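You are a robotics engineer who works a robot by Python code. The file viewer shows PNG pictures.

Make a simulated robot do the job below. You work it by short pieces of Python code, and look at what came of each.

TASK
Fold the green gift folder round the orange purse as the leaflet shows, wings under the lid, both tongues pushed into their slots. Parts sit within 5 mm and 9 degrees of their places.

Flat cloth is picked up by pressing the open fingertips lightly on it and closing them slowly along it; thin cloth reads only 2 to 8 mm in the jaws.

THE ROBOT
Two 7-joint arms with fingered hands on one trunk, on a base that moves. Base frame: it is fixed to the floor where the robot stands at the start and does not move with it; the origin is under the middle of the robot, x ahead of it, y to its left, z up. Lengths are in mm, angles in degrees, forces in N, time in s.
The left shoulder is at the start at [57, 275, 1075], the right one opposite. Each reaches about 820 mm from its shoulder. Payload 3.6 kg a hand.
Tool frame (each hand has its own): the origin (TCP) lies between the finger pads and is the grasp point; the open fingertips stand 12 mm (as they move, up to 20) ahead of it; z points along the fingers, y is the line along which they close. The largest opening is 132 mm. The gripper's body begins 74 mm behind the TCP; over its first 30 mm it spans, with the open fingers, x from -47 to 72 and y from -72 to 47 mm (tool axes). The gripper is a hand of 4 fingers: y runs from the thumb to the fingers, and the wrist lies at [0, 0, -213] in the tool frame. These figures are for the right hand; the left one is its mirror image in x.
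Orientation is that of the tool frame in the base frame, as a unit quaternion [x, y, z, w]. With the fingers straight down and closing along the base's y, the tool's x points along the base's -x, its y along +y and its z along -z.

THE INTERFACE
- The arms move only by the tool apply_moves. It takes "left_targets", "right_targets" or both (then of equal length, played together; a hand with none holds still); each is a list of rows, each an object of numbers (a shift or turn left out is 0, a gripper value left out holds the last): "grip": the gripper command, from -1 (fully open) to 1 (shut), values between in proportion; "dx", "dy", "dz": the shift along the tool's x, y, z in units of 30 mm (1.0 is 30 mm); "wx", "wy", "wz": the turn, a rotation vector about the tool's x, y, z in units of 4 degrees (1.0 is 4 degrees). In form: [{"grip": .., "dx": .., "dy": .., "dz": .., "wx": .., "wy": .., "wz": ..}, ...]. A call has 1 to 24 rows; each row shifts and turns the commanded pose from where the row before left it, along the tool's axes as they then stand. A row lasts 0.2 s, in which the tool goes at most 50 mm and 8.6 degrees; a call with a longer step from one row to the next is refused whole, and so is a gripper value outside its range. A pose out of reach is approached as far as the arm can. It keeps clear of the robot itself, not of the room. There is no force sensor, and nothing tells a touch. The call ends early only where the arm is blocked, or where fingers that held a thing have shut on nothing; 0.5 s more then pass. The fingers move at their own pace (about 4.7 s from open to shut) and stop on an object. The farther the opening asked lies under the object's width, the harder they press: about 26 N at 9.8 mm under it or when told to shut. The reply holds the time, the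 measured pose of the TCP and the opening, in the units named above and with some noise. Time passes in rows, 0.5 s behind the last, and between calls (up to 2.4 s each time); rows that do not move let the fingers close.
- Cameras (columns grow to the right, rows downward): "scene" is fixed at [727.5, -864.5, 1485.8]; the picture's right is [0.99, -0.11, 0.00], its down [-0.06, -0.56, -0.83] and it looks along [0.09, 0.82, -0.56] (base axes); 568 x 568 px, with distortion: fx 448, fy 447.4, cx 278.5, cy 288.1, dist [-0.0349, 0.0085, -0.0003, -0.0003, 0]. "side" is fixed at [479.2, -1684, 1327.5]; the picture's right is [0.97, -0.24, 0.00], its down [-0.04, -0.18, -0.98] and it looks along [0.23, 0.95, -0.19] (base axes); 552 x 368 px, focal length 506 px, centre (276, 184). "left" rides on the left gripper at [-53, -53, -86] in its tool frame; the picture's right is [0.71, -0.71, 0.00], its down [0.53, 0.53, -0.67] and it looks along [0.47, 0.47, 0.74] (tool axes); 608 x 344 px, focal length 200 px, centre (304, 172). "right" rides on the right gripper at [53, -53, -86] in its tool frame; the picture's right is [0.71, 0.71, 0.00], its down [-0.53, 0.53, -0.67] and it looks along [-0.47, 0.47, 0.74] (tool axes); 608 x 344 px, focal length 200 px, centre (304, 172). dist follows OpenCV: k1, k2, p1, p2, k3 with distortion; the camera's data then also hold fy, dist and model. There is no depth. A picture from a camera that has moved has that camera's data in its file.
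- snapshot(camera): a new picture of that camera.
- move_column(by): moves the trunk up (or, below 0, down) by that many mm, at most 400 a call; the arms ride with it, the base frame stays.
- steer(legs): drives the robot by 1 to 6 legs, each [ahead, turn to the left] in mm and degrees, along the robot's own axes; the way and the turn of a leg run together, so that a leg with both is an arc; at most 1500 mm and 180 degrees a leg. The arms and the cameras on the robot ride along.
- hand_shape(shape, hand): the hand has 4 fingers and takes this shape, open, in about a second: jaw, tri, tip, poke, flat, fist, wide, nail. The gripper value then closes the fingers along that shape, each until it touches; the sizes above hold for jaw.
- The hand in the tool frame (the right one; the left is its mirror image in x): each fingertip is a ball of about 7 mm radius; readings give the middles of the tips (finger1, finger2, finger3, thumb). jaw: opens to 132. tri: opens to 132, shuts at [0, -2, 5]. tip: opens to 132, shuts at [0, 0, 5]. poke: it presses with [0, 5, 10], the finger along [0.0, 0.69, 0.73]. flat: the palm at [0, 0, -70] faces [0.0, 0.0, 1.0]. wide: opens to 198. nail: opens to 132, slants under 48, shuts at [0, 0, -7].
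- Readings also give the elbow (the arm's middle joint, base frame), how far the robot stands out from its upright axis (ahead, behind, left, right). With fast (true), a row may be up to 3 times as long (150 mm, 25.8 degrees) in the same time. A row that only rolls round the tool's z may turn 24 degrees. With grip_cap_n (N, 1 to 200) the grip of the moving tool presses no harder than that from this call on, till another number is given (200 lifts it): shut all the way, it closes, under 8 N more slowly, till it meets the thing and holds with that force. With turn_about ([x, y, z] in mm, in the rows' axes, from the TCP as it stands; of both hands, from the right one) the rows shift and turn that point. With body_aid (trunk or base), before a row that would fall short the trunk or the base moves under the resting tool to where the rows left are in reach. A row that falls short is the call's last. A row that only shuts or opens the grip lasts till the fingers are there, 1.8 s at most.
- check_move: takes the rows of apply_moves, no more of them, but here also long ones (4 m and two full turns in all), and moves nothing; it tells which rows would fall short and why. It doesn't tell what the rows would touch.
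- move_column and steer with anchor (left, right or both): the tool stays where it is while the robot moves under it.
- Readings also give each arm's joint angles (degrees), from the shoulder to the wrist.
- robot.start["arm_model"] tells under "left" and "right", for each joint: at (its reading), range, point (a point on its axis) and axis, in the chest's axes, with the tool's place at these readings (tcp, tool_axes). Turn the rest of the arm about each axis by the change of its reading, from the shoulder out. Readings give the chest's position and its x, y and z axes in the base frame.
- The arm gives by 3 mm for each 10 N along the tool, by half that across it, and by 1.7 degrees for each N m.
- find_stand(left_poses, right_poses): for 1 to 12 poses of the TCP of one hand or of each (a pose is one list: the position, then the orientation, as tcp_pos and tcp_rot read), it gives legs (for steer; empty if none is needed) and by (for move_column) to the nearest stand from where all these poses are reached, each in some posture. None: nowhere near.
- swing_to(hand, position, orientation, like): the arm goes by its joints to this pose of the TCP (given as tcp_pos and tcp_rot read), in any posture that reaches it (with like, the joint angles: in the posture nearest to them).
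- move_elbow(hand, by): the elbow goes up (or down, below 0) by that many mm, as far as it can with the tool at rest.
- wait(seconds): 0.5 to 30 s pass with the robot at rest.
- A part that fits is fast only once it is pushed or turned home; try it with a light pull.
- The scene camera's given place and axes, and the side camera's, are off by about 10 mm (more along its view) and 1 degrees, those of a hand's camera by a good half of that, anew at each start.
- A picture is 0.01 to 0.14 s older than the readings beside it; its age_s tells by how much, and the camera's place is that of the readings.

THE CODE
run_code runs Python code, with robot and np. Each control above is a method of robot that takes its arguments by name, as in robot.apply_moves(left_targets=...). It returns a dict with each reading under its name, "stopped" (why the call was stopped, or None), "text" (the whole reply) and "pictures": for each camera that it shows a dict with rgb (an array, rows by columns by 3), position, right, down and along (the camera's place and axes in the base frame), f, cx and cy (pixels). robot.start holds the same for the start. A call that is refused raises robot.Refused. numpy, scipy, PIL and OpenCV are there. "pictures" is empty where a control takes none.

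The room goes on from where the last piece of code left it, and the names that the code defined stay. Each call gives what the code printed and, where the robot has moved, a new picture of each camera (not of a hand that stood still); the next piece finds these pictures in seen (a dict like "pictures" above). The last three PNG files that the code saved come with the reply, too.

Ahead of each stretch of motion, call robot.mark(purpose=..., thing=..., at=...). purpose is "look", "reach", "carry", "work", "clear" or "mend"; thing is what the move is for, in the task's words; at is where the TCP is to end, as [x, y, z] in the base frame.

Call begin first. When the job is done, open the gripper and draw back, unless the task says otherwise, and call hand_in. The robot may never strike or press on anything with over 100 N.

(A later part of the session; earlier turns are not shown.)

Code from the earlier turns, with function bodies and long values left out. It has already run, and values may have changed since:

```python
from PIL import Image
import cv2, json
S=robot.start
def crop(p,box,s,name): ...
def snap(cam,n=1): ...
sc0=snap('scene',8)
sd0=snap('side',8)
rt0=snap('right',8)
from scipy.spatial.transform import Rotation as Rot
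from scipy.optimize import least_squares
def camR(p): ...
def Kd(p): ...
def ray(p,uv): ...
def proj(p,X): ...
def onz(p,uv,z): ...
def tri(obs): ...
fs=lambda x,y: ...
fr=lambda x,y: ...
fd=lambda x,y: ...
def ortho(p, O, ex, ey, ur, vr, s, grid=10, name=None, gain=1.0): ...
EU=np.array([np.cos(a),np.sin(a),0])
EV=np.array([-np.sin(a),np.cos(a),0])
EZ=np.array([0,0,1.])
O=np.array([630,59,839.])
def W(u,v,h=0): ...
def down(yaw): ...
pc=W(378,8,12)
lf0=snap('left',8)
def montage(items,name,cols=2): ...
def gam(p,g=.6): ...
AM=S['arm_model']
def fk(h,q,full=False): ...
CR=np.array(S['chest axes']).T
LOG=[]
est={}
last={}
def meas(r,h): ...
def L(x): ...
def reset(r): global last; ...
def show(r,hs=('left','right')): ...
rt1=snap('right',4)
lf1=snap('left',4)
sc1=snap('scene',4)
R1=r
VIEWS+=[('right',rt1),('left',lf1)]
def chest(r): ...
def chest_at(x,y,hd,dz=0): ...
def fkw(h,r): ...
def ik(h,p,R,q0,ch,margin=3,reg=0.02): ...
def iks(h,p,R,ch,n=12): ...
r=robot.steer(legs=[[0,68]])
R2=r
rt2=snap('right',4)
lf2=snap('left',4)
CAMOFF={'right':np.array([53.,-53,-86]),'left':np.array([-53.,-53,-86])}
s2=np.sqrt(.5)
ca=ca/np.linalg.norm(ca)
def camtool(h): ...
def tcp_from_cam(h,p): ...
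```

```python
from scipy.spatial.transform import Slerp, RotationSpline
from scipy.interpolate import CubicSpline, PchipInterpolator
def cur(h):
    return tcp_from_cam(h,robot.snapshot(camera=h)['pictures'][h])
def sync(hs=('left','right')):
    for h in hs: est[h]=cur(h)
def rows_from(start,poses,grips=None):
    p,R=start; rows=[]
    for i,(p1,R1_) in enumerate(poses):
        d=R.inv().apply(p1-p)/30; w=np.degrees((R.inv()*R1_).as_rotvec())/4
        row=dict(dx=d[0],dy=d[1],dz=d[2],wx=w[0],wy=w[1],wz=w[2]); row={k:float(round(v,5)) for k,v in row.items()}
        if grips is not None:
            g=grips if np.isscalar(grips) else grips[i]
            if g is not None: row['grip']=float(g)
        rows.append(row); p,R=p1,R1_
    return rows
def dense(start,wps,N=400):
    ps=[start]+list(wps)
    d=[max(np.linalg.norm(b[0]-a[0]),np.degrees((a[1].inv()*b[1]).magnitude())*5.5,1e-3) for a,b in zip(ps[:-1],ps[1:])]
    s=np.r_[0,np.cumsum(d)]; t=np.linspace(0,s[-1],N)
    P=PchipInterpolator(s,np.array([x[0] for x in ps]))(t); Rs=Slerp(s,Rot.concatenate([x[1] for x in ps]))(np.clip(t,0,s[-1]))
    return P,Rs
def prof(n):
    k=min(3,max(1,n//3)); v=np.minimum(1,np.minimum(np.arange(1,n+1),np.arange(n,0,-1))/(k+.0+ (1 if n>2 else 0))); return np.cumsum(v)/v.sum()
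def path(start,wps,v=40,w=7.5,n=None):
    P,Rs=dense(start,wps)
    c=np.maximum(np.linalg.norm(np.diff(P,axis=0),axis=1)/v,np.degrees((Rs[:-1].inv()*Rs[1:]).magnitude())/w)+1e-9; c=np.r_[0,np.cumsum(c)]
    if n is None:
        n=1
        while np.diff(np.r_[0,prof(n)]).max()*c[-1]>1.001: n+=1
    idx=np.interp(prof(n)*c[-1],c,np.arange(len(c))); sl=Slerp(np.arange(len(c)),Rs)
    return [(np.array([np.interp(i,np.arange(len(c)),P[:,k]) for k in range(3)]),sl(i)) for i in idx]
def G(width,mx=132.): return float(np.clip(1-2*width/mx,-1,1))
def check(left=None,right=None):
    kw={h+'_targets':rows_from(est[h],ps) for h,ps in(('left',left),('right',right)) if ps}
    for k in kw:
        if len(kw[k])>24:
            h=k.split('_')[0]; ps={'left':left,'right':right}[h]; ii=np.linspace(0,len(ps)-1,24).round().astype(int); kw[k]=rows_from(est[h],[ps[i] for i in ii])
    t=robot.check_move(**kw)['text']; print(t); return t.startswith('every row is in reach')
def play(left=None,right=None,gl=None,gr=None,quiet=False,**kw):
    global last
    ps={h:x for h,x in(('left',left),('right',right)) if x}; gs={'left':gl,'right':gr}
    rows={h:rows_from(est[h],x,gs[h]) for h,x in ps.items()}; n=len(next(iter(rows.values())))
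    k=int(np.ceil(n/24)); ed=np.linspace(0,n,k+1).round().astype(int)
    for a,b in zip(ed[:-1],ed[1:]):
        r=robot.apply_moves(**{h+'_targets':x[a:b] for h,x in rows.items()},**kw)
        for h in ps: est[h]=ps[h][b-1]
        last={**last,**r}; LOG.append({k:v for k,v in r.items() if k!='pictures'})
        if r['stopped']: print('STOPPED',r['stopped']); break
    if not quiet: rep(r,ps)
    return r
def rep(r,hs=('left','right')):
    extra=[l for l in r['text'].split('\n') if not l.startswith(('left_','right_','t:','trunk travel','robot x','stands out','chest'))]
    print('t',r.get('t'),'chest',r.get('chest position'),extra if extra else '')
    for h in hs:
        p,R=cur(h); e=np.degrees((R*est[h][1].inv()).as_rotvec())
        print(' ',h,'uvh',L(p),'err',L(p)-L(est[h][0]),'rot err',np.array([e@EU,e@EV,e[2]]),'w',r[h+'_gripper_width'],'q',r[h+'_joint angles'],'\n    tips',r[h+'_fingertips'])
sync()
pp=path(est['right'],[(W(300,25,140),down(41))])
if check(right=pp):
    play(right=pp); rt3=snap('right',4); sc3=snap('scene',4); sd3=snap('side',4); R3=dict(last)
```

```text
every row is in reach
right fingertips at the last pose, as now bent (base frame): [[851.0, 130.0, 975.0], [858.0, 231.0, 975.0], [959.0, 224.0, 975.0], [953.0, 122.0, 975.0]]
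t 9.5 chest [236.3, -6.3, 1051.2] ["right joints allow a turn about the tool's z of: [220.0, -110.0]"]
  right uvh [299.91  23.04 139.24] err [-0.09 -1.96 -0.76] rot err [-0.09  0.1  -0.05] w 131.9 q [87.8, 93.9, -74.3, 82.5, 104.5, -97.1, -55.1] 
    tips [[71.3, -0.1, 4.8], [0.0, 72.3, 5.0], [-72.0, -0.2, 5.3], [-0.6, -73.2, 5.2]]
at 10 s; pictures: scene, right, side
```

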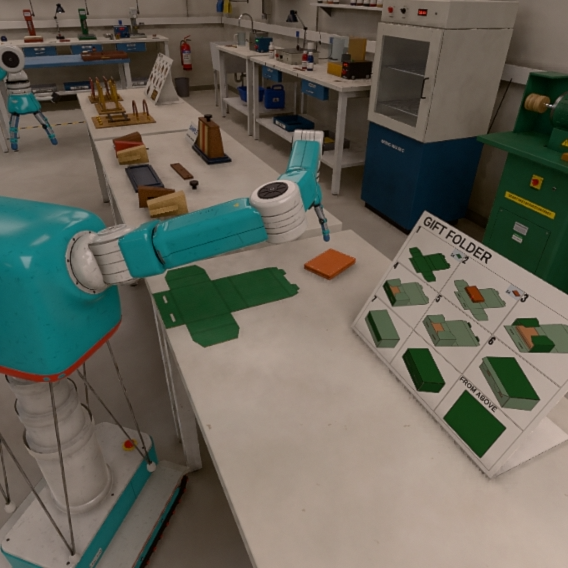

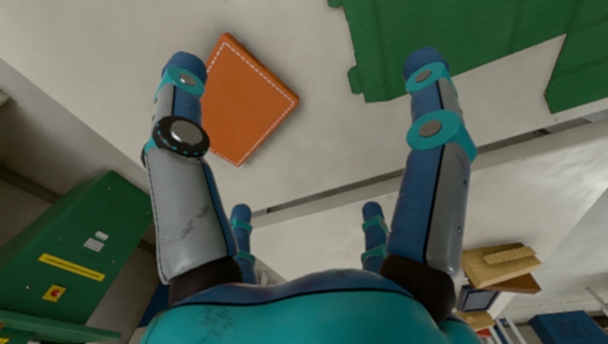

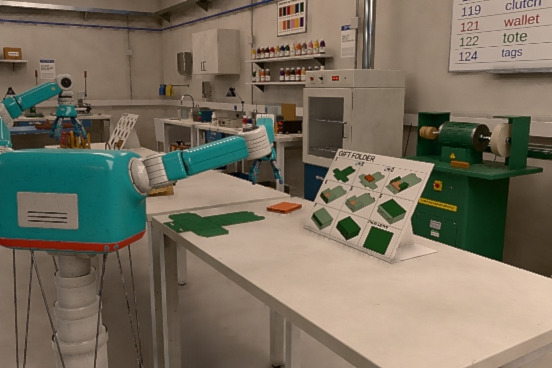

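```python
from scipy.ndimage import map_coordinates
VIEWS+=[('right',rt3)]
DN=['a','b','b2','uf','vw','vc','aw','ul','ue','bl','vt','tr','tt','ut','s0','s1','sw']
D0=np.array([54.5,76.5,76,-100,172,139,39.5,217,240,69,41,16,12,251,-80,-73,17.])
def polys(D):
    a,b,b2,uf,vw,vc,aw,ul,ue,bl,vt,tr,tt,ut,s0,s1,sw=D
    half=[(uf,b),(-a,b),(-a,vc),(-aw,vw),(aw,vw),(a,vc),(a,b2),(ul,b2),(ue,bl),(ue,vt+tr),(ut,vt+tt),(ut,vt-tt),(ue,vt-tr)]
    out=half+[(u,-v) for u,v in half[::-1]]   # clockwise
    sl=lambda c:[(s0,c-sw),(s1,c-sw),(s1,c+sw),(s0,c+sw)]
    E=[]
    for P_ in(out,sl(vt),sl(-vt)):
        E+=[(P_[i],P_[(i+1)%len(P_)]) for i in range(len(P_))]
    return np.array(E)
CAL={k:np.zeros(6) for k in('scene','side','right','left')}
def cal(name,p,c=None):
    c=CAL[name] if c is None else c; M=camR(p); M2=M@Rot.from_rotvec(np.radians(c[3:])).as_matrix()
    q=dict(p); q['position']=p['position']+M@c[:3]; q['right'],q['down'],q['along']=M2.T; return q
def f2w(pose,uv):
    x,y,z,th=pose; c,s=np.cos(np.radians(th)),np.sin(np.radians(th)); uv=np.asarray(uv)
    return np.stack([x+c*uv[...,0]-s*uv[...,1],y+s*uv[...,0]+c*uv[...,1],z+0*uv[...,0]],-1)
def samp(p,uv):
    im=np.asarray(p.get('rgbf',p['rgb']),float); return np.stack([map_coordinates(im[...,k],[uv[...,1]-.5,uv[...,0]-.5],order=1,mode='nearest') for k in range(3)],-1)
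def find_edges(p,pose,D,rng_=5,m=2.0):
    E=polys(D); res=[]; H_,W_=p['rgb'].shape[:2]
    for i,(A,B) in enumerate(E):
        XA,XB=f2w(pose,A),f2w(pose,B)
        if min((XA-p['position'])@p['along'],(XB-p['position'])@p['along'])<20: continue
        a_,b_=proj(p,[XA,XB]); Ln=np.linalg.norm(b_-a_)
        if Ln<5: continue
        n=int(min(14,max(1,(Ln-4)//2.5))); tg=(b_-a_)/Ln; nr=np.array([-tg[1],tg[0]])
        d=(B-A)/np.linalg.norm(B-A); o=proj(p,f2w(pose,(A+B)/2+np.array([-d[1],d[0]])))[0]-proj(p,f2w(pose,(A+B)/2))[0]
        if o@nr<0: nr=-nr
        e=min(.45,2.5/Ln)
        for t in (np.linspace(e,1-e,n) if n>1 else [.5]):
            c=proj(p,f2w(pose,A+t*(B-A)))[0]
            if not(3<c[0]<W_-3 and 3<c[1]<H_-3): continue
            ss=np.arange(-rng_-m,rng_+m+.01,.1); col=samp(p,c+ss[:,None]*nr); Y=col@[.3,.59,.11]; k=int(m*10)
            g=Y[2*k:]-Y[:-2*k]; gi=col[:-2*k]; go=col[2*k:]
            ok=(gi[:,1]>1.35*gi[:,0])&(gi[:,1]>1.25*gi[:,2])&(go[:,0]>100)&(abs(go[:,0]-go[:,1])<28)&(abs(go[:,0]-go[:,2])<45)
            if not ok.any(): continue
            gr=np.gradient(np.convolve(Y,np.ones(11)/11,'same'))[k:-k]
            j=np.argmax(np.where(ok,gr,-1)); mid=(Y[j]+Y[j+2*k])/2; seg=Y[j:j+2*k+1]; jj=np.nonzero((seg[:-1]<=mid)&(seg[1:]>mid))[0]
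            if len(jj)!=1: continue
            s=ss[j+jj[0]]+.1*(mid-seg[jj[0]])/(seg[jj[0]+1]-seg[jj[0]]); res.append((i,t,*(c+s*nr),*nr))
    return np.array(res)
POSE=np.array([630,59,839,18.6]); D=D0.copy(); CN=list(CAL)
def bundle(rng_):
    global POSE,D
    obs=[find_edges(cal(n,p),POSE,D,rng_) for n,p in VIEWS]
    def f(x,sep=False):
        pose=x[:4];DD=x[4:4+len(D0)];cs=x[4+len(D0):4+len(D0)+24].reshape(4,6); pv=x[28+len(D0):].reshape(-1,6); E=polys(DD); R_=[]
        for (n,p),o,e in zip(VIEWS,obs,pv):
            if len(o)==0: R_.append(np.zeros(1)); continue
            q=cal(n,p,cs[CN.index(n)]+e); i=o[:,0].astype(int); X=f2w(pose,E[i,0]+o[:,1:2]*(E[i,1]-E[i,0]))
            R_.append(((proj(q,X)-o[:,2:4])*o[:,4:6]).sum(1)/.4)
        if sep: return R_
        pri=[cs[0]/[8,8,15,.8,.8,.8],cs[1]/[8,8,15,.8,.8,.8],cs[2]/[3,3,4,.5,.5,.5],cs[3]/[3,3,4,.5,.5,.5],(DD-D0)/5,(pv/[.3,.3,.3,.05,.05,.05]).ravel()]
        return np.concatenate(R_+pri+[EXTRA(pose,cs)])
    x0=np.r_[POSE,D,np.concatenate([CAL[k] for k in CN]),np.zeros(6*len(VIEWS))]
    s=least_squares(f,x0,loss='soft_l1',f_scale=2); x=s.x; POSE=x[:4]; D=x[4:4+len(D0)]
    for k,c in zip(CN,x[4+len(D0):28+len(D0)].reshape(4,6)): CAL[k]=c
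    sd=np.sqrt(np.diag(np.linalg.inv(s.jac.T@s.jac)))
    print([ (len(r),round(float(np.std(r)*.4),2)) for r in f(x,True)],POSE,sd[:4]); return obs
EXTRA=lambda pose,cs: np.zeros(0)
for rg in(7,3,1.5): obs=bundle(rg)
print(dict(zip(DN,D.round(1).tolist()))); print(CAL)
def setframe(pose):
    global O,EU,EV
    a=np.radians(pose[3]); EU=np.array([np.cos(a),np.sin(a),0]); EV=np.array([-np.sin(a),np.cos(a),0]); O=np.array(pose[:3],float)
setframe(POSE)
ims=[]
for n,p in(('scene',sc0),('right',rt1),('right',rt3),('side',sd0)):
    ortho(cal(n,p),O+15*EZ,EU,EV,(290,480),(-75,105),4,name='t.png',gain=1.3); ims.append(np.array(Image.open('t.png')))
Image.fromarray(np.vstack([np.hstack(ims[:2]),np.hstack(ims[2:])])).save('a.png')
crop(rt3,(180,0,420,180),6,'b.png')
```

```text
[(102, 0.14), (56, 1.16), (134, 0.13), (130, 0.3), (53, 0.57), (74, 0.26)] [633.89  60.83 845.78  18.52] [1.28 1.54 2.79 0.15]
[(105, 0.14), (55, 0.13), (134, 0.13), (131, 0.1), (62, 0.12), (80, 0.31)] [633.43  60.33 846.03  18.46] [1.28 1.54 2.78 0.14]
[(105, 0.14), (57, 0.13), (134, 0.13), (131, 0.1), (62, 0.12), (80, 0.29)] [633.49  60.42 845.89  18.48] [1.27 1.54 2.78 0.14]
{'a': 54.4, 'b': 75.8, 'b2': 75.8, 'uf': -98.9, 'vw': 170.4, 'vc': 138.5, 'aw': 38.5, 'ul': 215.0, 'ue': 239.1, 'bl': 67.8, 'vt': 39.8, 'tr': 16.0, 'tt': 11.9, 'ut': 250.6, 's0': -79.1, 's1': -72.2, 'sw': 16.8}
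{'scene': array([ -3.42, -14.95,  11.26,  -0.12,   0.31,  -0.51]), 'side': array([ 4.49,  2.18, -7.82,  0.02,  0.43, -0.1 ]), 'right': array([-1.68,  1.22, -0.97, -0.07,  0.  ,  0.92]), 'left': array([ 0.84,  0.66,  8.34, -0.45, -0.08, -0.86])}
at 10 s; pictures: t.png, a.png, b.png
```

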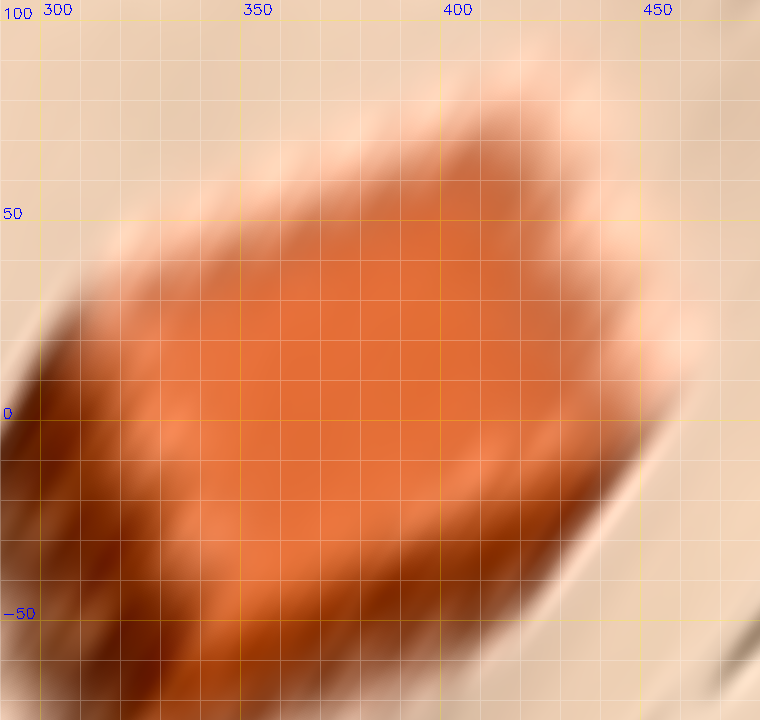

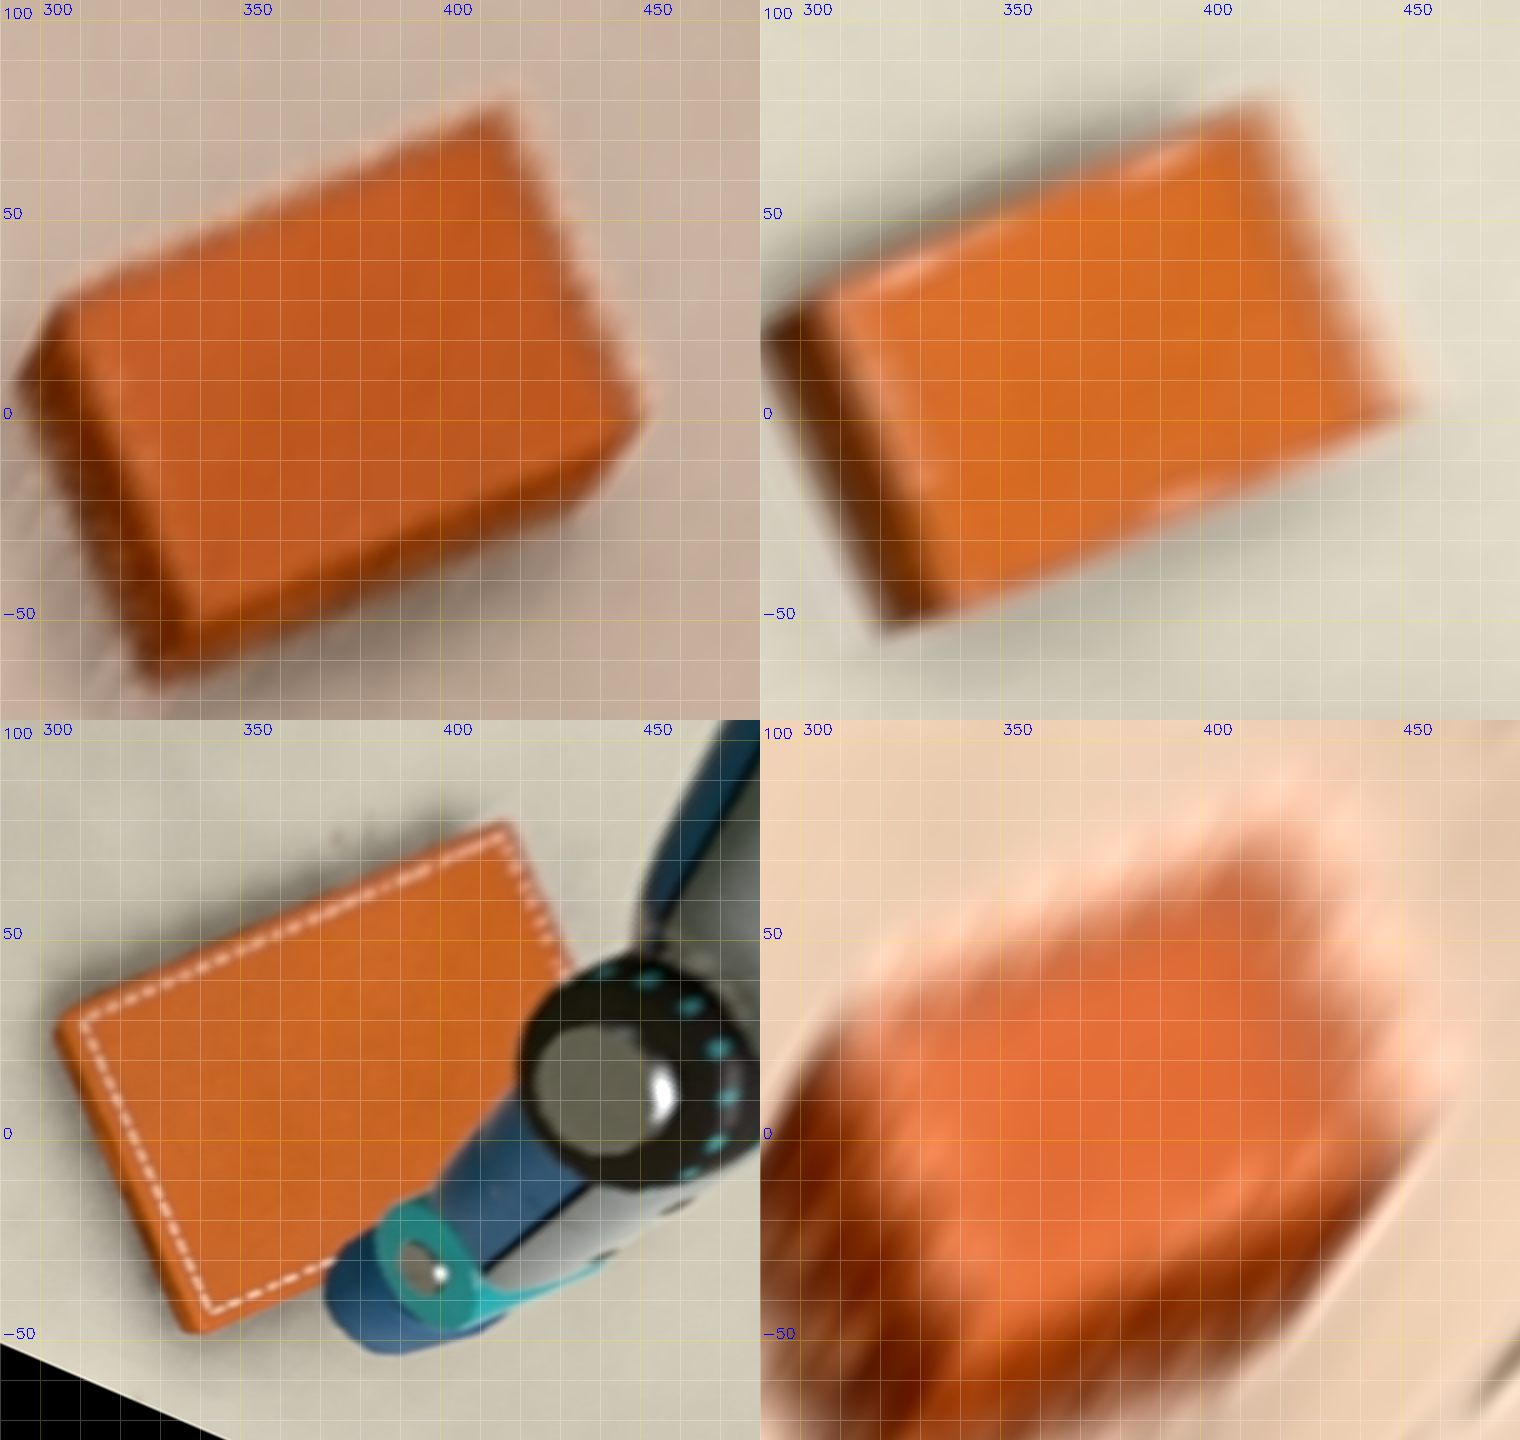

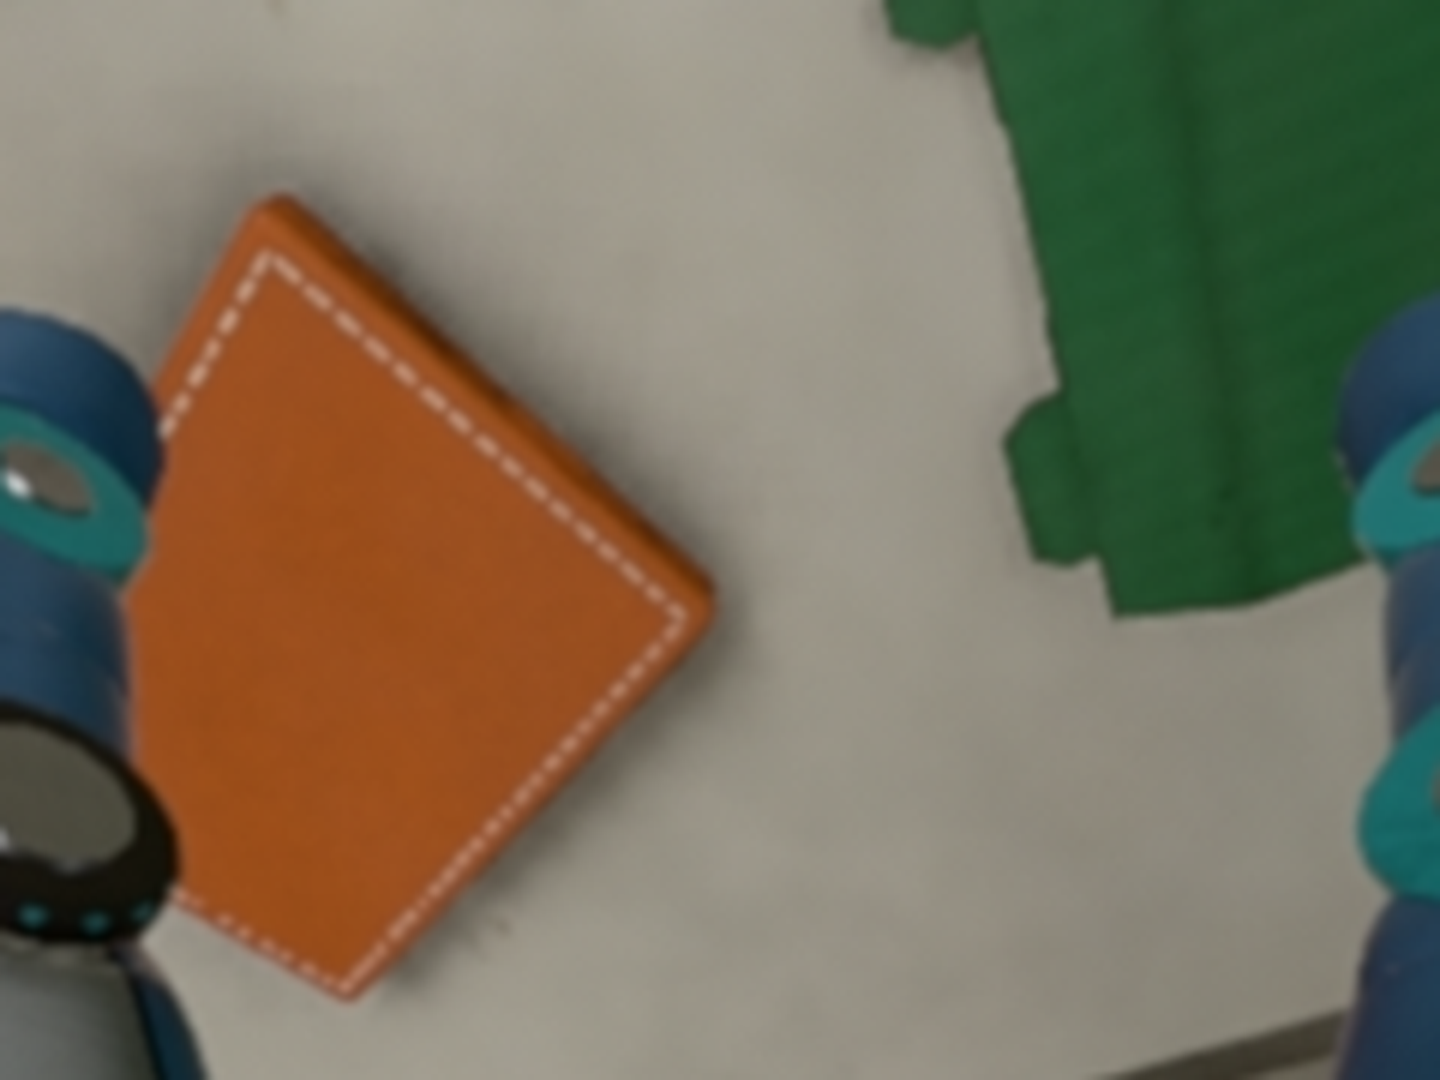

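```python
def tipsw(h,pose,tips): return pose[0]+pose[1].apply(np.array(tips))
def ball_outline(p,c,r=7,n=40):
    d=c-p['position']; Ld=np.linalg.norm(d); d/=Ld; e1=np.cross(d,[.3,.5,.8]); e1/=np.linalg.norm(e1); e2=np.cross(d,e1); t=np.linspace(0,2*np.pi,n)
    rr=r*np.sqrt(1-(r/Ld)**2); return proj(p,c-d*r*r/Ld+rr*(np.cos(t)[:,None]*e1+np.sin(t)[:,None]*e2))
def over(p,lines,box,s,g=.7,col=(255,0,0)):
    im=Image.fromarray(gam(p,g)).crop(box); im=np.array(im.resize((int(im.width*s),int(im.height*s)),Image.BICUBIC))
    for l in lines: cv2.polylines(im,[np.round(np.clip(((np.array(l)-box[:2])*s-.5),-2e4,2e4)*16).astype(np.int32)],False,col,1,cv2.LINE_AA,4)
    return im
def tile(ims,cols,name):
    w=max(i.shape[1] for i in ims);h=max(i.shape[0] for i in ims); M=np.zeros((h*((len(ims)+cols-1)//cols),w*cols,3),np.uint8)
    for k,i in enumerate(ims): M[(k//cols)*h:(k//cols)*h+i.shape[0],(k%cols)*w:(k%cols)*w+i.shape[1]]=i
    Image.fromarray(M).save(name)
def tiptiles():
    ims=[]
    for h,p in(('right',rt2),('left',lf0)):
        q=cal(h,p)
        for c in tipsw(h,tcp_from_cam(h,p),S[h+'_fingertips']):
            x,y=proj(q,c)[0].astype(int); ims.append(over(q,[ball_outline(q,c)],(x-32,y-28,x+32,y+36),6))
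    tile(ims,4,'a.png')
    ims=[]
    for n,p,pr,pl,box,s in(('scene',sc0,rt0,lf0,(35,140,175,295),5),('scene',sc1,rt1,lf1,(150,140,250,295),5),('side',sd0,rt0,lf0,(108,115,180,182),10),('side',sd3,rt3,lf2,(230,135,300,200),10)):
        q=cal(n,p); ims.append(over(q,[ball_outline(q,c) for h,pp_ in(('right',pr),('left',pl)) for c in tipsw(h,tcp_from_cam(h,pp_),S[h+'_fingertips'])],box,s))
    tile(ims,2,'b.png')
tiptiles()
```

```text
at 10 s; pictures: a.png, b.png
```

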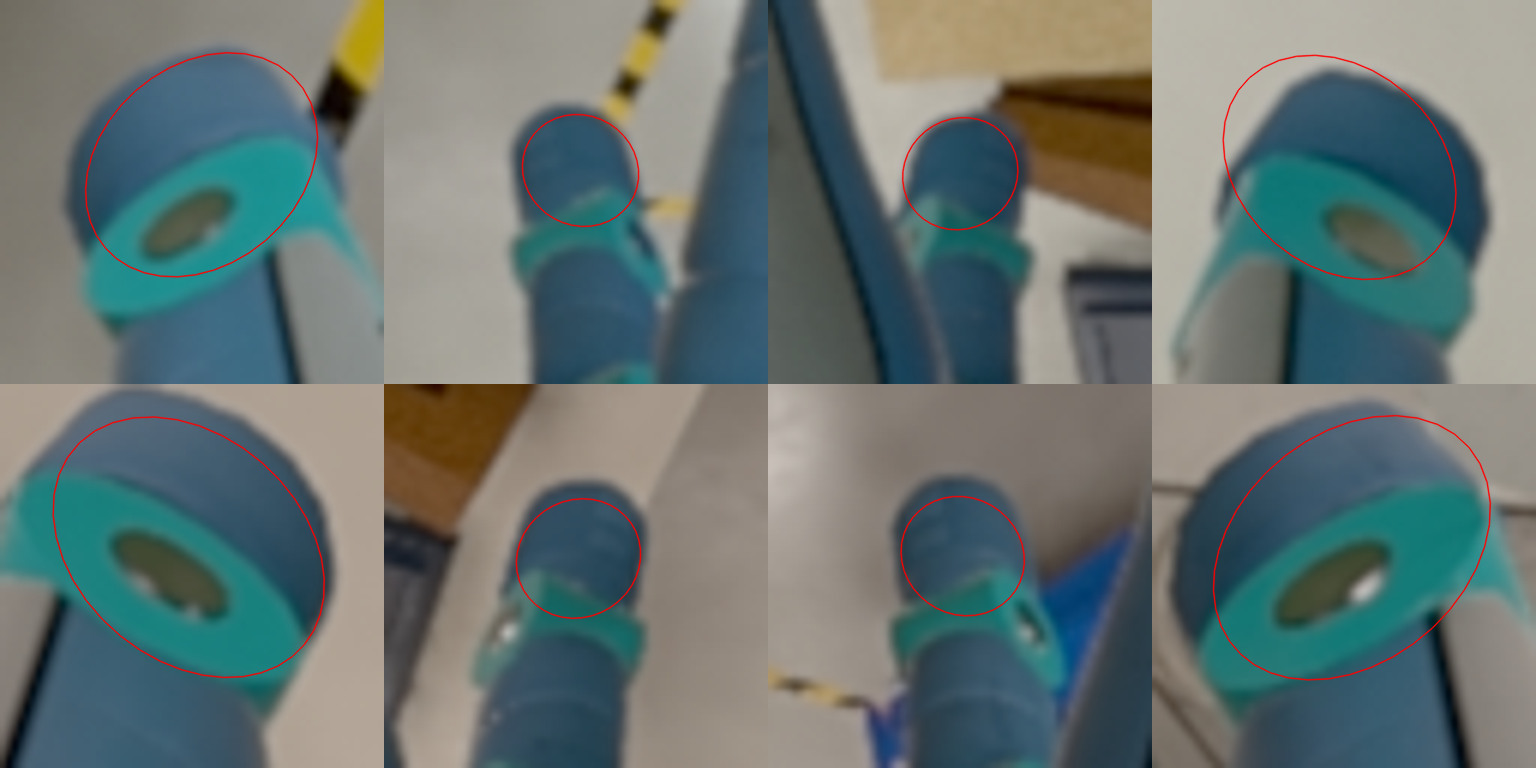

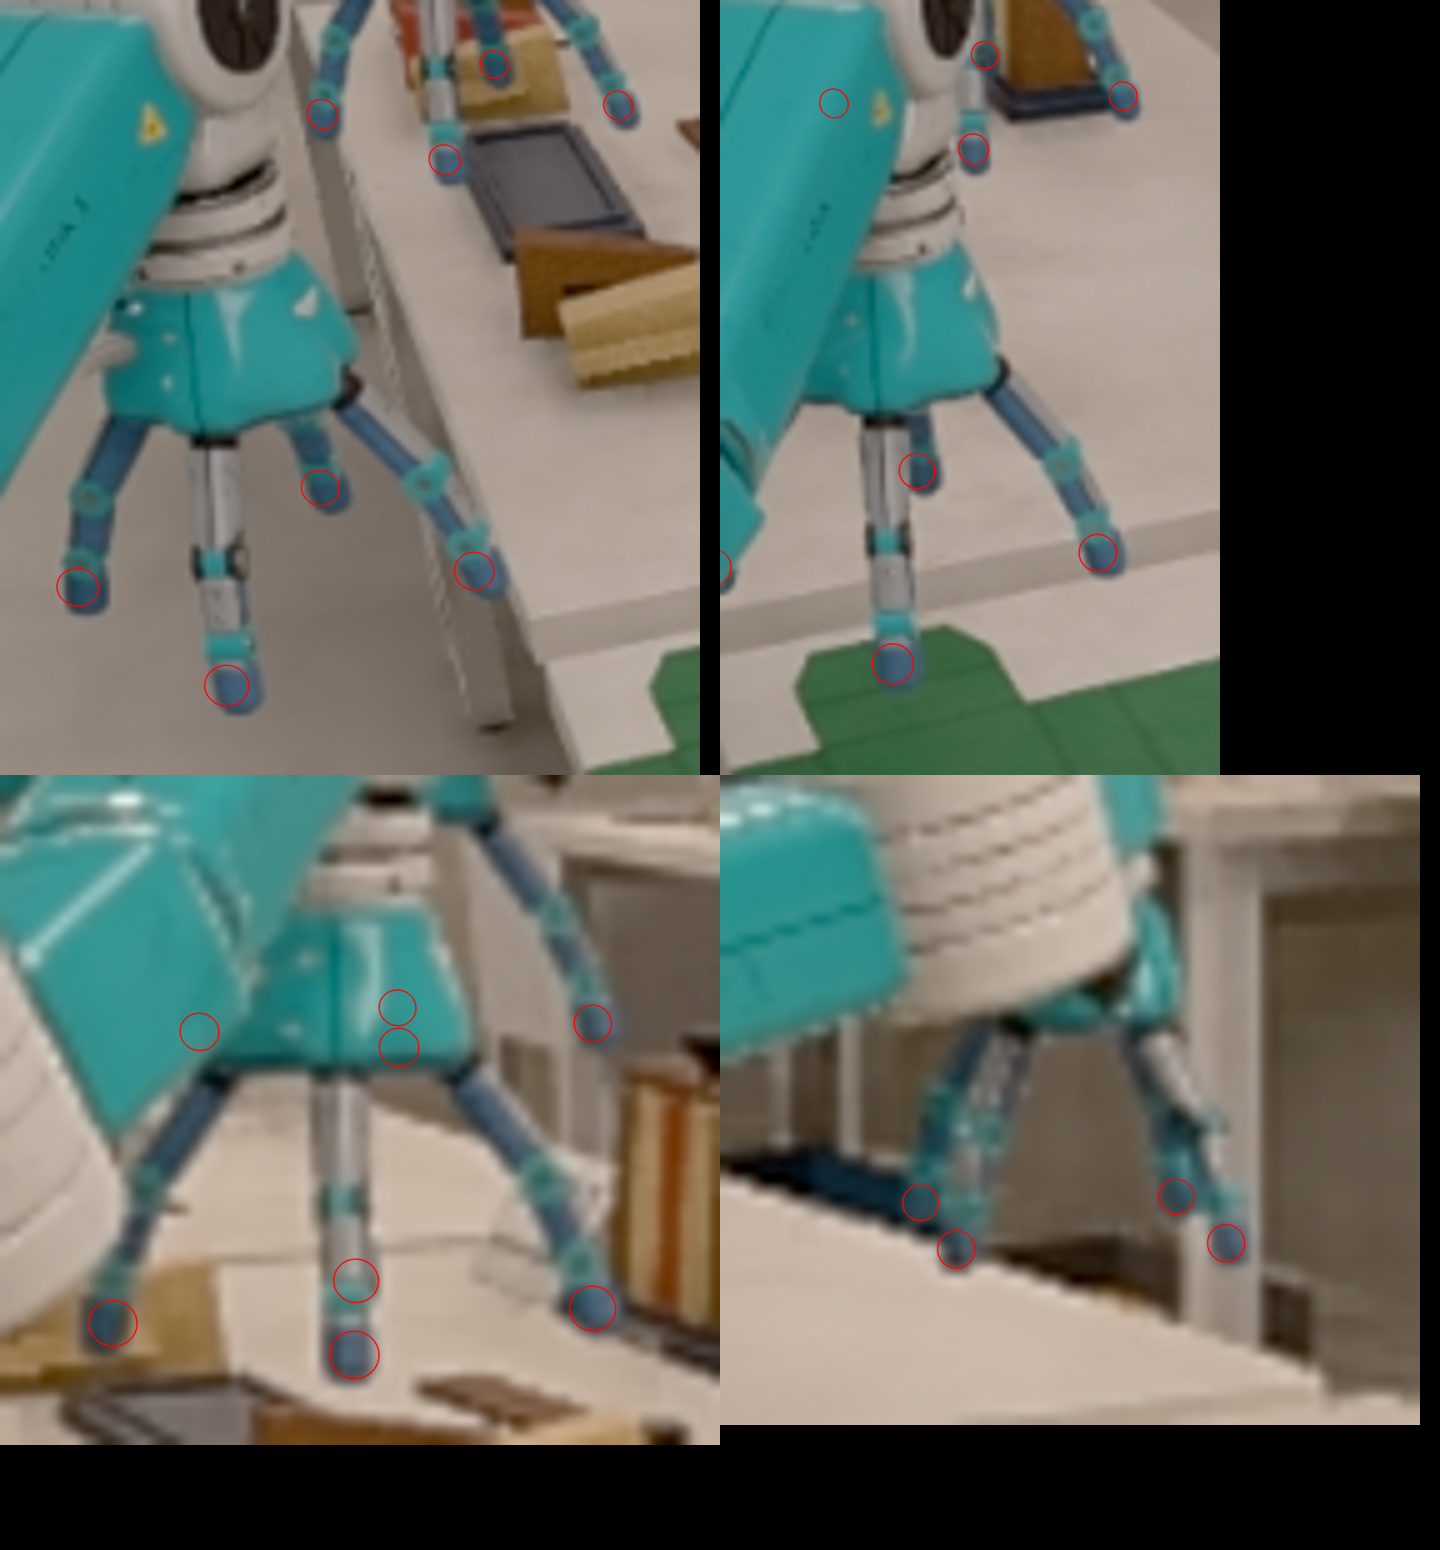

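```python
NOM={'right':np.array([[72.3,0,5],[0,72.3,5],[-72.3,0,5],[0,-72.3,5]]),'left':np.array([[-72.3,0,5],[0,72.3,5],[72.3,0,5],[0,-72.3,5]])}
PO=[]
for n,p,hp,off,sg in(('scene',sc0,(('right',rt0),('left',lf0)),(.9,.8),1.),('scene',sc1,(('right',rt1),),(.8,.6),1.),('side',sd0,(('right',rt0),),(-.2,.1),.7),('side',sd3,(('right',rt3),),(.1,.1),.7)):
    for h,pp_ in hp:
        X=tipsw(h,tcp_from_cam(h,pp_),NOM[h]); PO.append((n,p,X,proj(cal(n,p),X)+off,sg))
for h,p,offs in(('right',rt2,[(-2.5,0),(-1.3,-1),(1.2,-.5),(4,2)]),('left',lf0,[(0,-2),(.3,-2),(-.5,-2),(-4,-1)])):
    T=tcp_from_cam(h,p); PO.append((h,p,tipsw(h,T,NOM[h]),proj(cal(h,p),tipsw(h,T,S[h+'_fingertips']))+offs,2.))
EXTRA=lambda pose,cs: np.concatenate([((proj(cal(n,p,cs[CN.index(n)]),X)-uv)/sg).ravel() for n,p,X,uv,sg in PO])
for rg in(2,1.5): obs=bundle(rg)
setframe(POSE); print(CAL)
st=np.array([[180+268/6,253/6],[180+686/6,612/6],[180+349/6,989/6]])
for hh in(13,14,15):
    c=L(onz(cal('right',rt3),st,O[2]+hh)); print(hh,(c[0]+c[2])/2,np.linalg.norm(c[1]-c[0]),np.linalg.norm(c[2]-c[1]),np.degrees(np.arctan2(*(c[2]-c[1])[1::-1])),np.degrees(np.arctan2(*(c[1]-c[0])[1::-1]))-90)
c=L(onz(cal('right',rt3),st,O[2]+14)); pcu=(c[0]+c[2])/2; pyaw=POSE[3]+np.degrees(np.arctan2(*(c[2]-c[1])[1::-1]))
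robot.mark(purpose='reach',thing='orange purse',at=W(pcu[0],pcu[1],12.5).tolist())
pp=path(est['right'],[(W(pcu[0],pcu[1],48),down(pyaw))],v=30)
if check(right=pp):
    play(right=pp); rt4=snap('right',4)
    q=cal('right',rt4); T=cur('right')
    ortho(q,np.r_[T[0][:2],O[2]+14],-T[1].apply([1,0,0]),T[1].apply([0,1,0]),(-90,90),(-80,80),6,name='a.png',gain=1.4)
```

```text
[(105, 0.14), (57, 0.14), (134, 0.13), (131, 0.1), (62, 0.13), (80, 0.29)] [632.71  59.9  847.52  18.4 ] [0.44 0.51 0.73 0.08]
[(105, 0.14), (57, 0.15), (134, 0.13), (131, 0.1), (63, 0.13), (80, 0.29)] [632.71  59.91 847.53  18.4 ] [0.44 0.51 0.73 0.08]
{'scene': array([ -4.84, -15.76,   9.53,  -0.11,   0.33,  -0.48]), 'side': array([ 4.7 ,  2.33, -5.1 ,  0.04,  0.41, -0.08]), 'right': array([-1.1 ,  1.6 , -2.92, -0.07, -0.06,  0.97]), 'left': array([ 0.84,  1.87,  7.96, -0.37, -0.01, -0.73])}
13 [379.66  17.1   13.  ] 80.1071676337113 115.98526110799818 24.451815581728667 24.538041997452126
14 [379.13  16.8   14.  ] 79.72039089195381 115.42525627062375 24.451815581728646 24.538041997452098
15 [378.6   16.49  15.  ] 79.33361415019628 114.86525143324927 24.451815581728706 24.53804199745204
every row is in reach
right fingertips at the last pose, as now bent (base frame): [[933.0, 145.0, 892.0], [937.0, 247.0, 891.0], [1038.0, 243.0, 891.0], [1035.0, 140.0, 892.0]]
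t 11.7 chest [236.3, -6.1, 1050.6] ["right joints allow a turn about the tool's z of: [240.0, -100.0]"]
  right uvh [378.71  16.25  49.84] err [-0.42 -0.55  1.84] rot err [ 0.14  0.01 -0.15] w 131.9 q [81.1, 83.0, -79.7, 58.5, 103.4, -87.9, -73.3] 
    tips [[71.3, -0.1, 4.8], [0.0, 72.3, 5.0], [-72.0, -0.2, 5.3], [-0.6, -73.2, 5.2]]
at 12 s; pictures: scene, right, side, a.png
```

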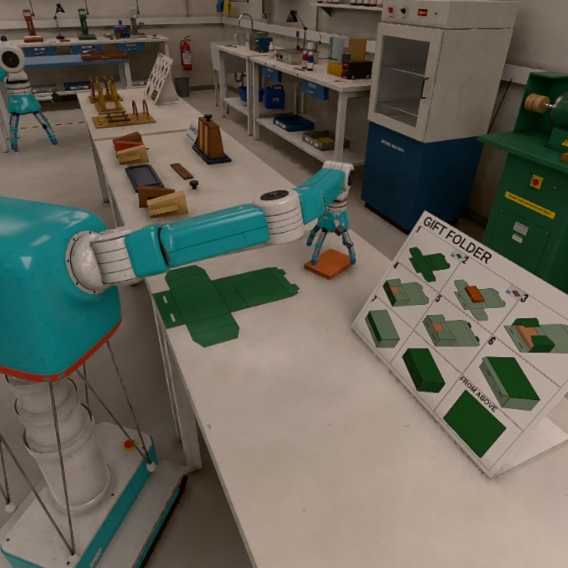

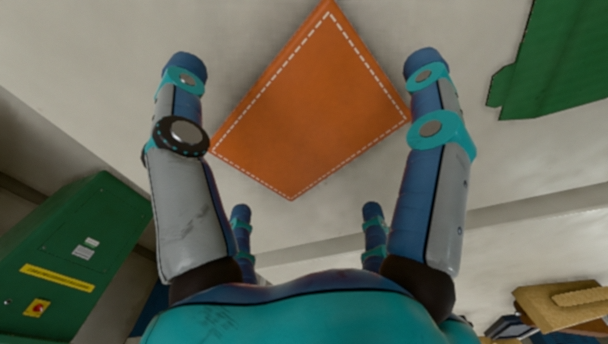

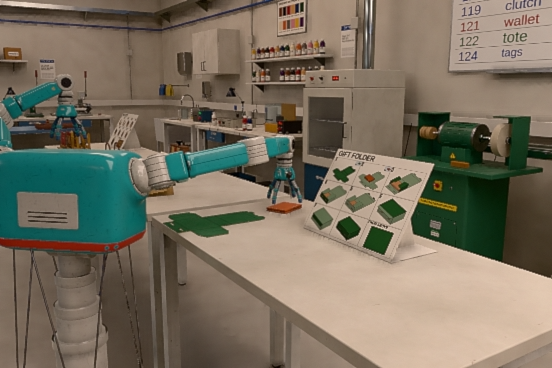

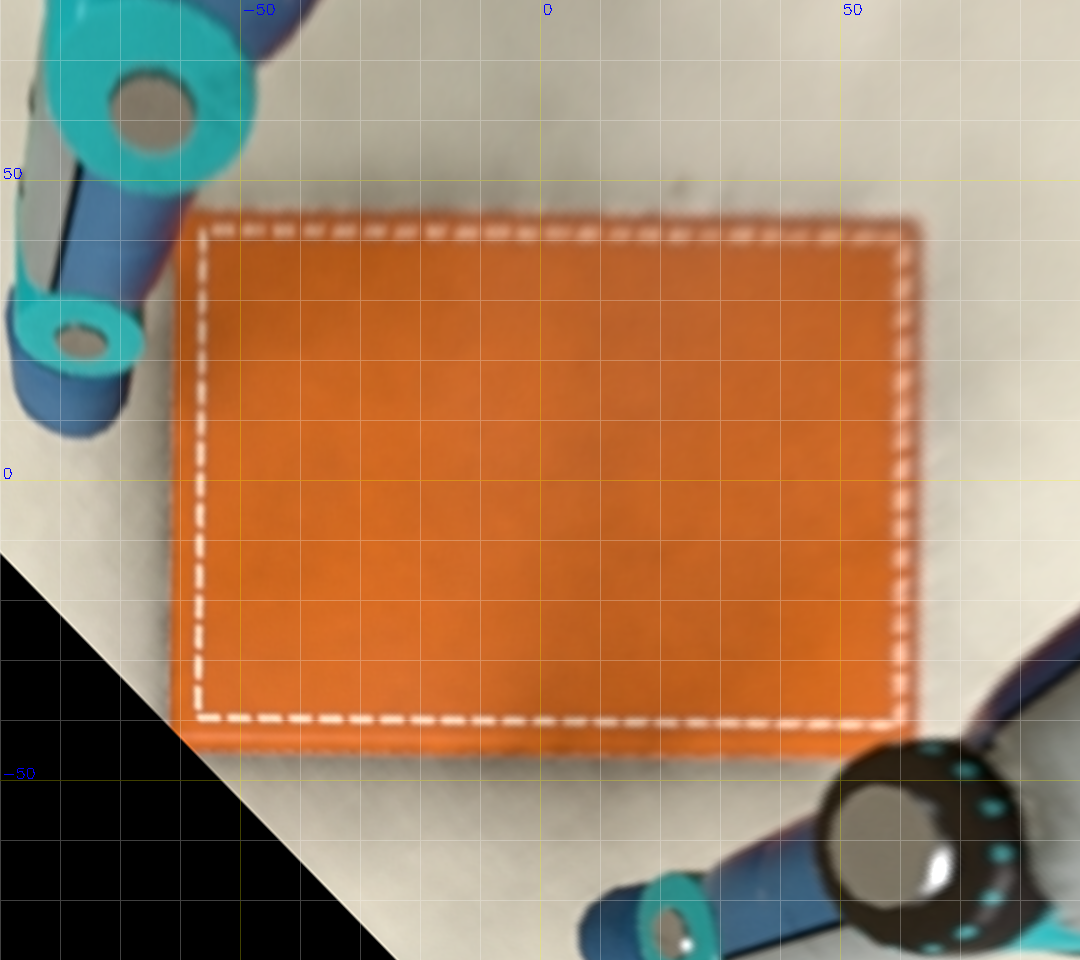

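```python
VIEWS+=[('right',rt4)]
for rg in(4,1.5): obs=bundle(rg)
setframe(POSE); print(CAL); print(dict(zip(DN,D.round(1).tolist())))
q4=cal('right',rt4); q3=cal('right',rt3)
c4=np.array([[329.3,13.2],[408,119.5],[291.3,198.3],[212.5,150.3]])
for a_,b_ in zip(st,c4): 
    X,e=tri([(q3,a_),(q4,b_)]); print(L(X),e)
print(L(fkw('right',last)[0]),L(meas(last,'right')[0]),L(cur('right')[0]),L(est['right'][0]))
print(L(fkw('right',R3)[0]),L(meas(R3,'right')[0]),L(tcp_from_cam('right',rt3)[0]))
def flat_lines(q,pose=None):
    return [proj(q,f2w(POSE if pose is None else pose,e)) for e in polys(D) if ((f2w(POSE,e)-q['position'])@q['along']).min()>20]
tile([over(q4,flat_lines(q4),(470,0,608,130),6),over(q3,flat_lines(q3),(310,0,440,130),6)],2,'a.png')
ortho(q4,O,EU,EV,(190,270),(0,90),10,name='b.png',gain=2.2,grid=5);
```

```text
[(105, 0.14), (58, 0.57), (134, 0.13), (131, 0.11), (63, 0.12), (80, 0.32), (53, 0.33)] [632.86  60.18 847.4   18.39] [0.44 0.5  0.68 0.07]
[(105, 0.14), (57, 0.14), (134, 0.13), (131, 0.11), (63, 0.13), (80, 0.31), (55, 0.35)] [632.88  60.17 847.42  18.38] [0.44 0.5  0.68 0.07]
{'scene': array([ -4.82, -15.45,   9.31,  -0.1 ,   0.33,  -0.46]), 'side': array([ 4.73,  2.64, -5.14,  0.05,  0.41, -0.07]), 'right': array([-1.03,  1.38, -2.78, -0.12, -0.05,  0.95]), 'left': array([ 0.92,  1.94,  7.86, -0.38, -0.09, -0.74])}
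{'a': 54.5, 'b': 75.9, 'b2': 76.0, 'uf': -98.9, 'vw': 170.5, 'vc': 138.6, 'aw': 38.5, 'ul': 214.8, 'ue': 239.1, 'bl': 68.1, 'vt': 39.8, 'tr': 16.3, 'tt': 12.2, 'ut': 250.8, 's0': -79.1, 's1': -72.2, 'sw': 16.8}
[342.71 -43.11  14.67] [array([0.1, 0.2]), array([-0. , -0.5])]
[309.6   28.81  17.11] [array([-0.1,  0.8]), array([ 0.4, -1.2])]
[416.38  78.26  12.61] [array([-0.2,  0.3]), array([ 0.3, -0.4])]
[375.87  15.57  52.04] [378.47  16.31  51.48] [378.46  16.19  49.95] [378.87  16.74  48.11]
[294.65  23.38 133.51] [296.5   23.32 131.98] [296.72  23.97 130.83]
at 12 s; pictures: a.png, b.png
```

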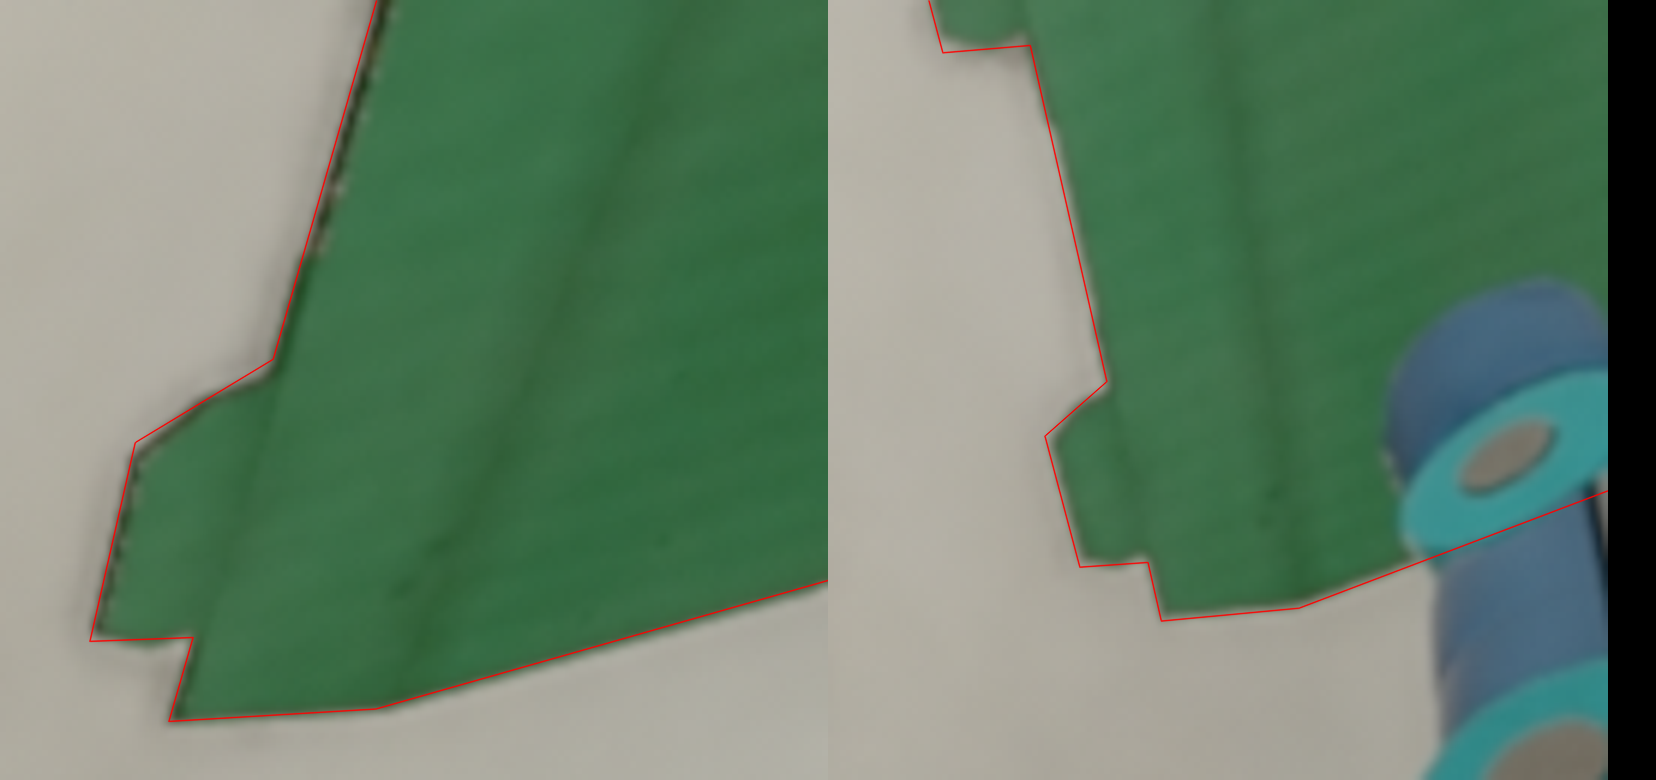

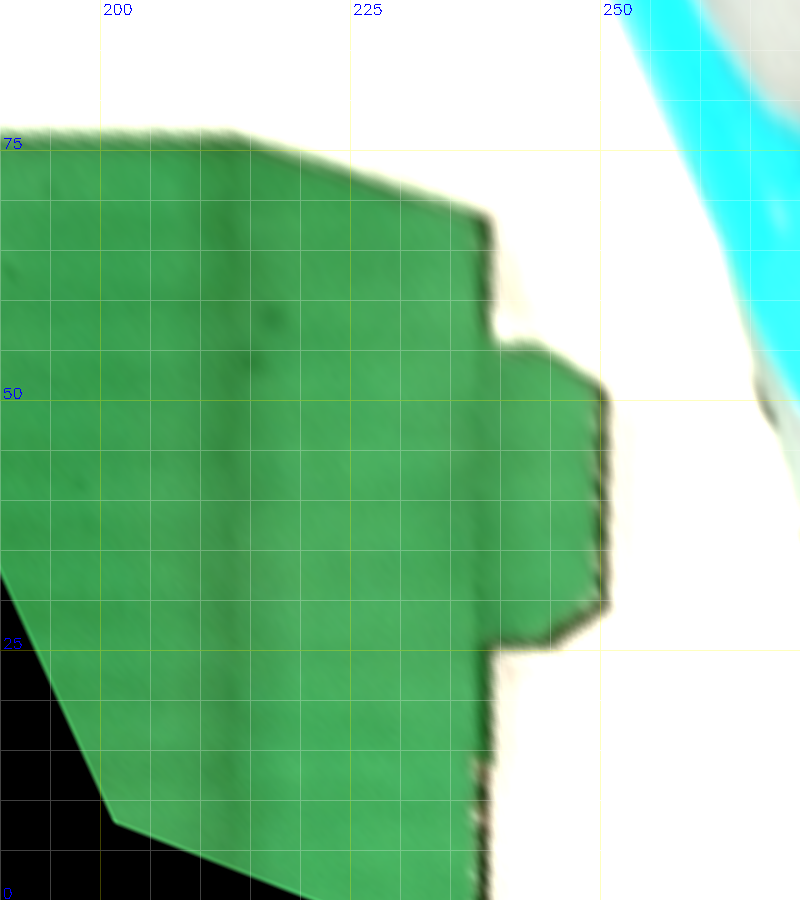

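```python
def fuse(h,k=.6,kr=.4):
    p,R=cur(h); p0,R0=est[h]; est[h]=(p0+k*(p-p0),Rot.from_rotvec(kr*(R*R0.inv()).as_rotvec())*R0)
fuse('right')
T=(W(379,15.6,13),down(pyaw-.4))
pp=path(est['right'],[T],v=14)
play(right=pp)
play(right=[T,T],gr=G(70),grip_cap_n=12); rt5=snap('right',3)
```

```text
t 12.9 chest [236.3, -6.0, 1050.6] ["right joints allow a turn about the tool's z of: [240.0, -100.0]"]
  right uvh [377.42  14.77  14.28] err [-1.58 -0.83  1.28] rot err [0.11 0.07 0.23] w 132.0 q [76.6, 82.6, -79.5, 60.1, 103.8, -83.3, -72.7] 
    tips [[73.0, 0.4, 4.8], [0.0, 72.7, 4.2], [-73.2, 0.2, 4.3], [-0.6, -73.2, 5.2]]
t 14.8 chest [236.0, -6.2, 1050.6] ["right joints allow a turn about the tool's z of: [240.0, -100.0]"]
  right uvh [376.09  14.95  15.55] err [-2.91 -0.65  2.55] rot err [-0.02  0.01  0.27] w 104.4 q [76.8, 82.7, -79.5, 60.2, 103.7, -83.4, -72.6] 
    tips [[65.1, 0.2, 7.6], [-0.4, 44.5, 5.1], [-64.8, -0.2, 7.7], [0.9, -52.9, 6.1]]
at 15 s; pictures: scene, right, side
```

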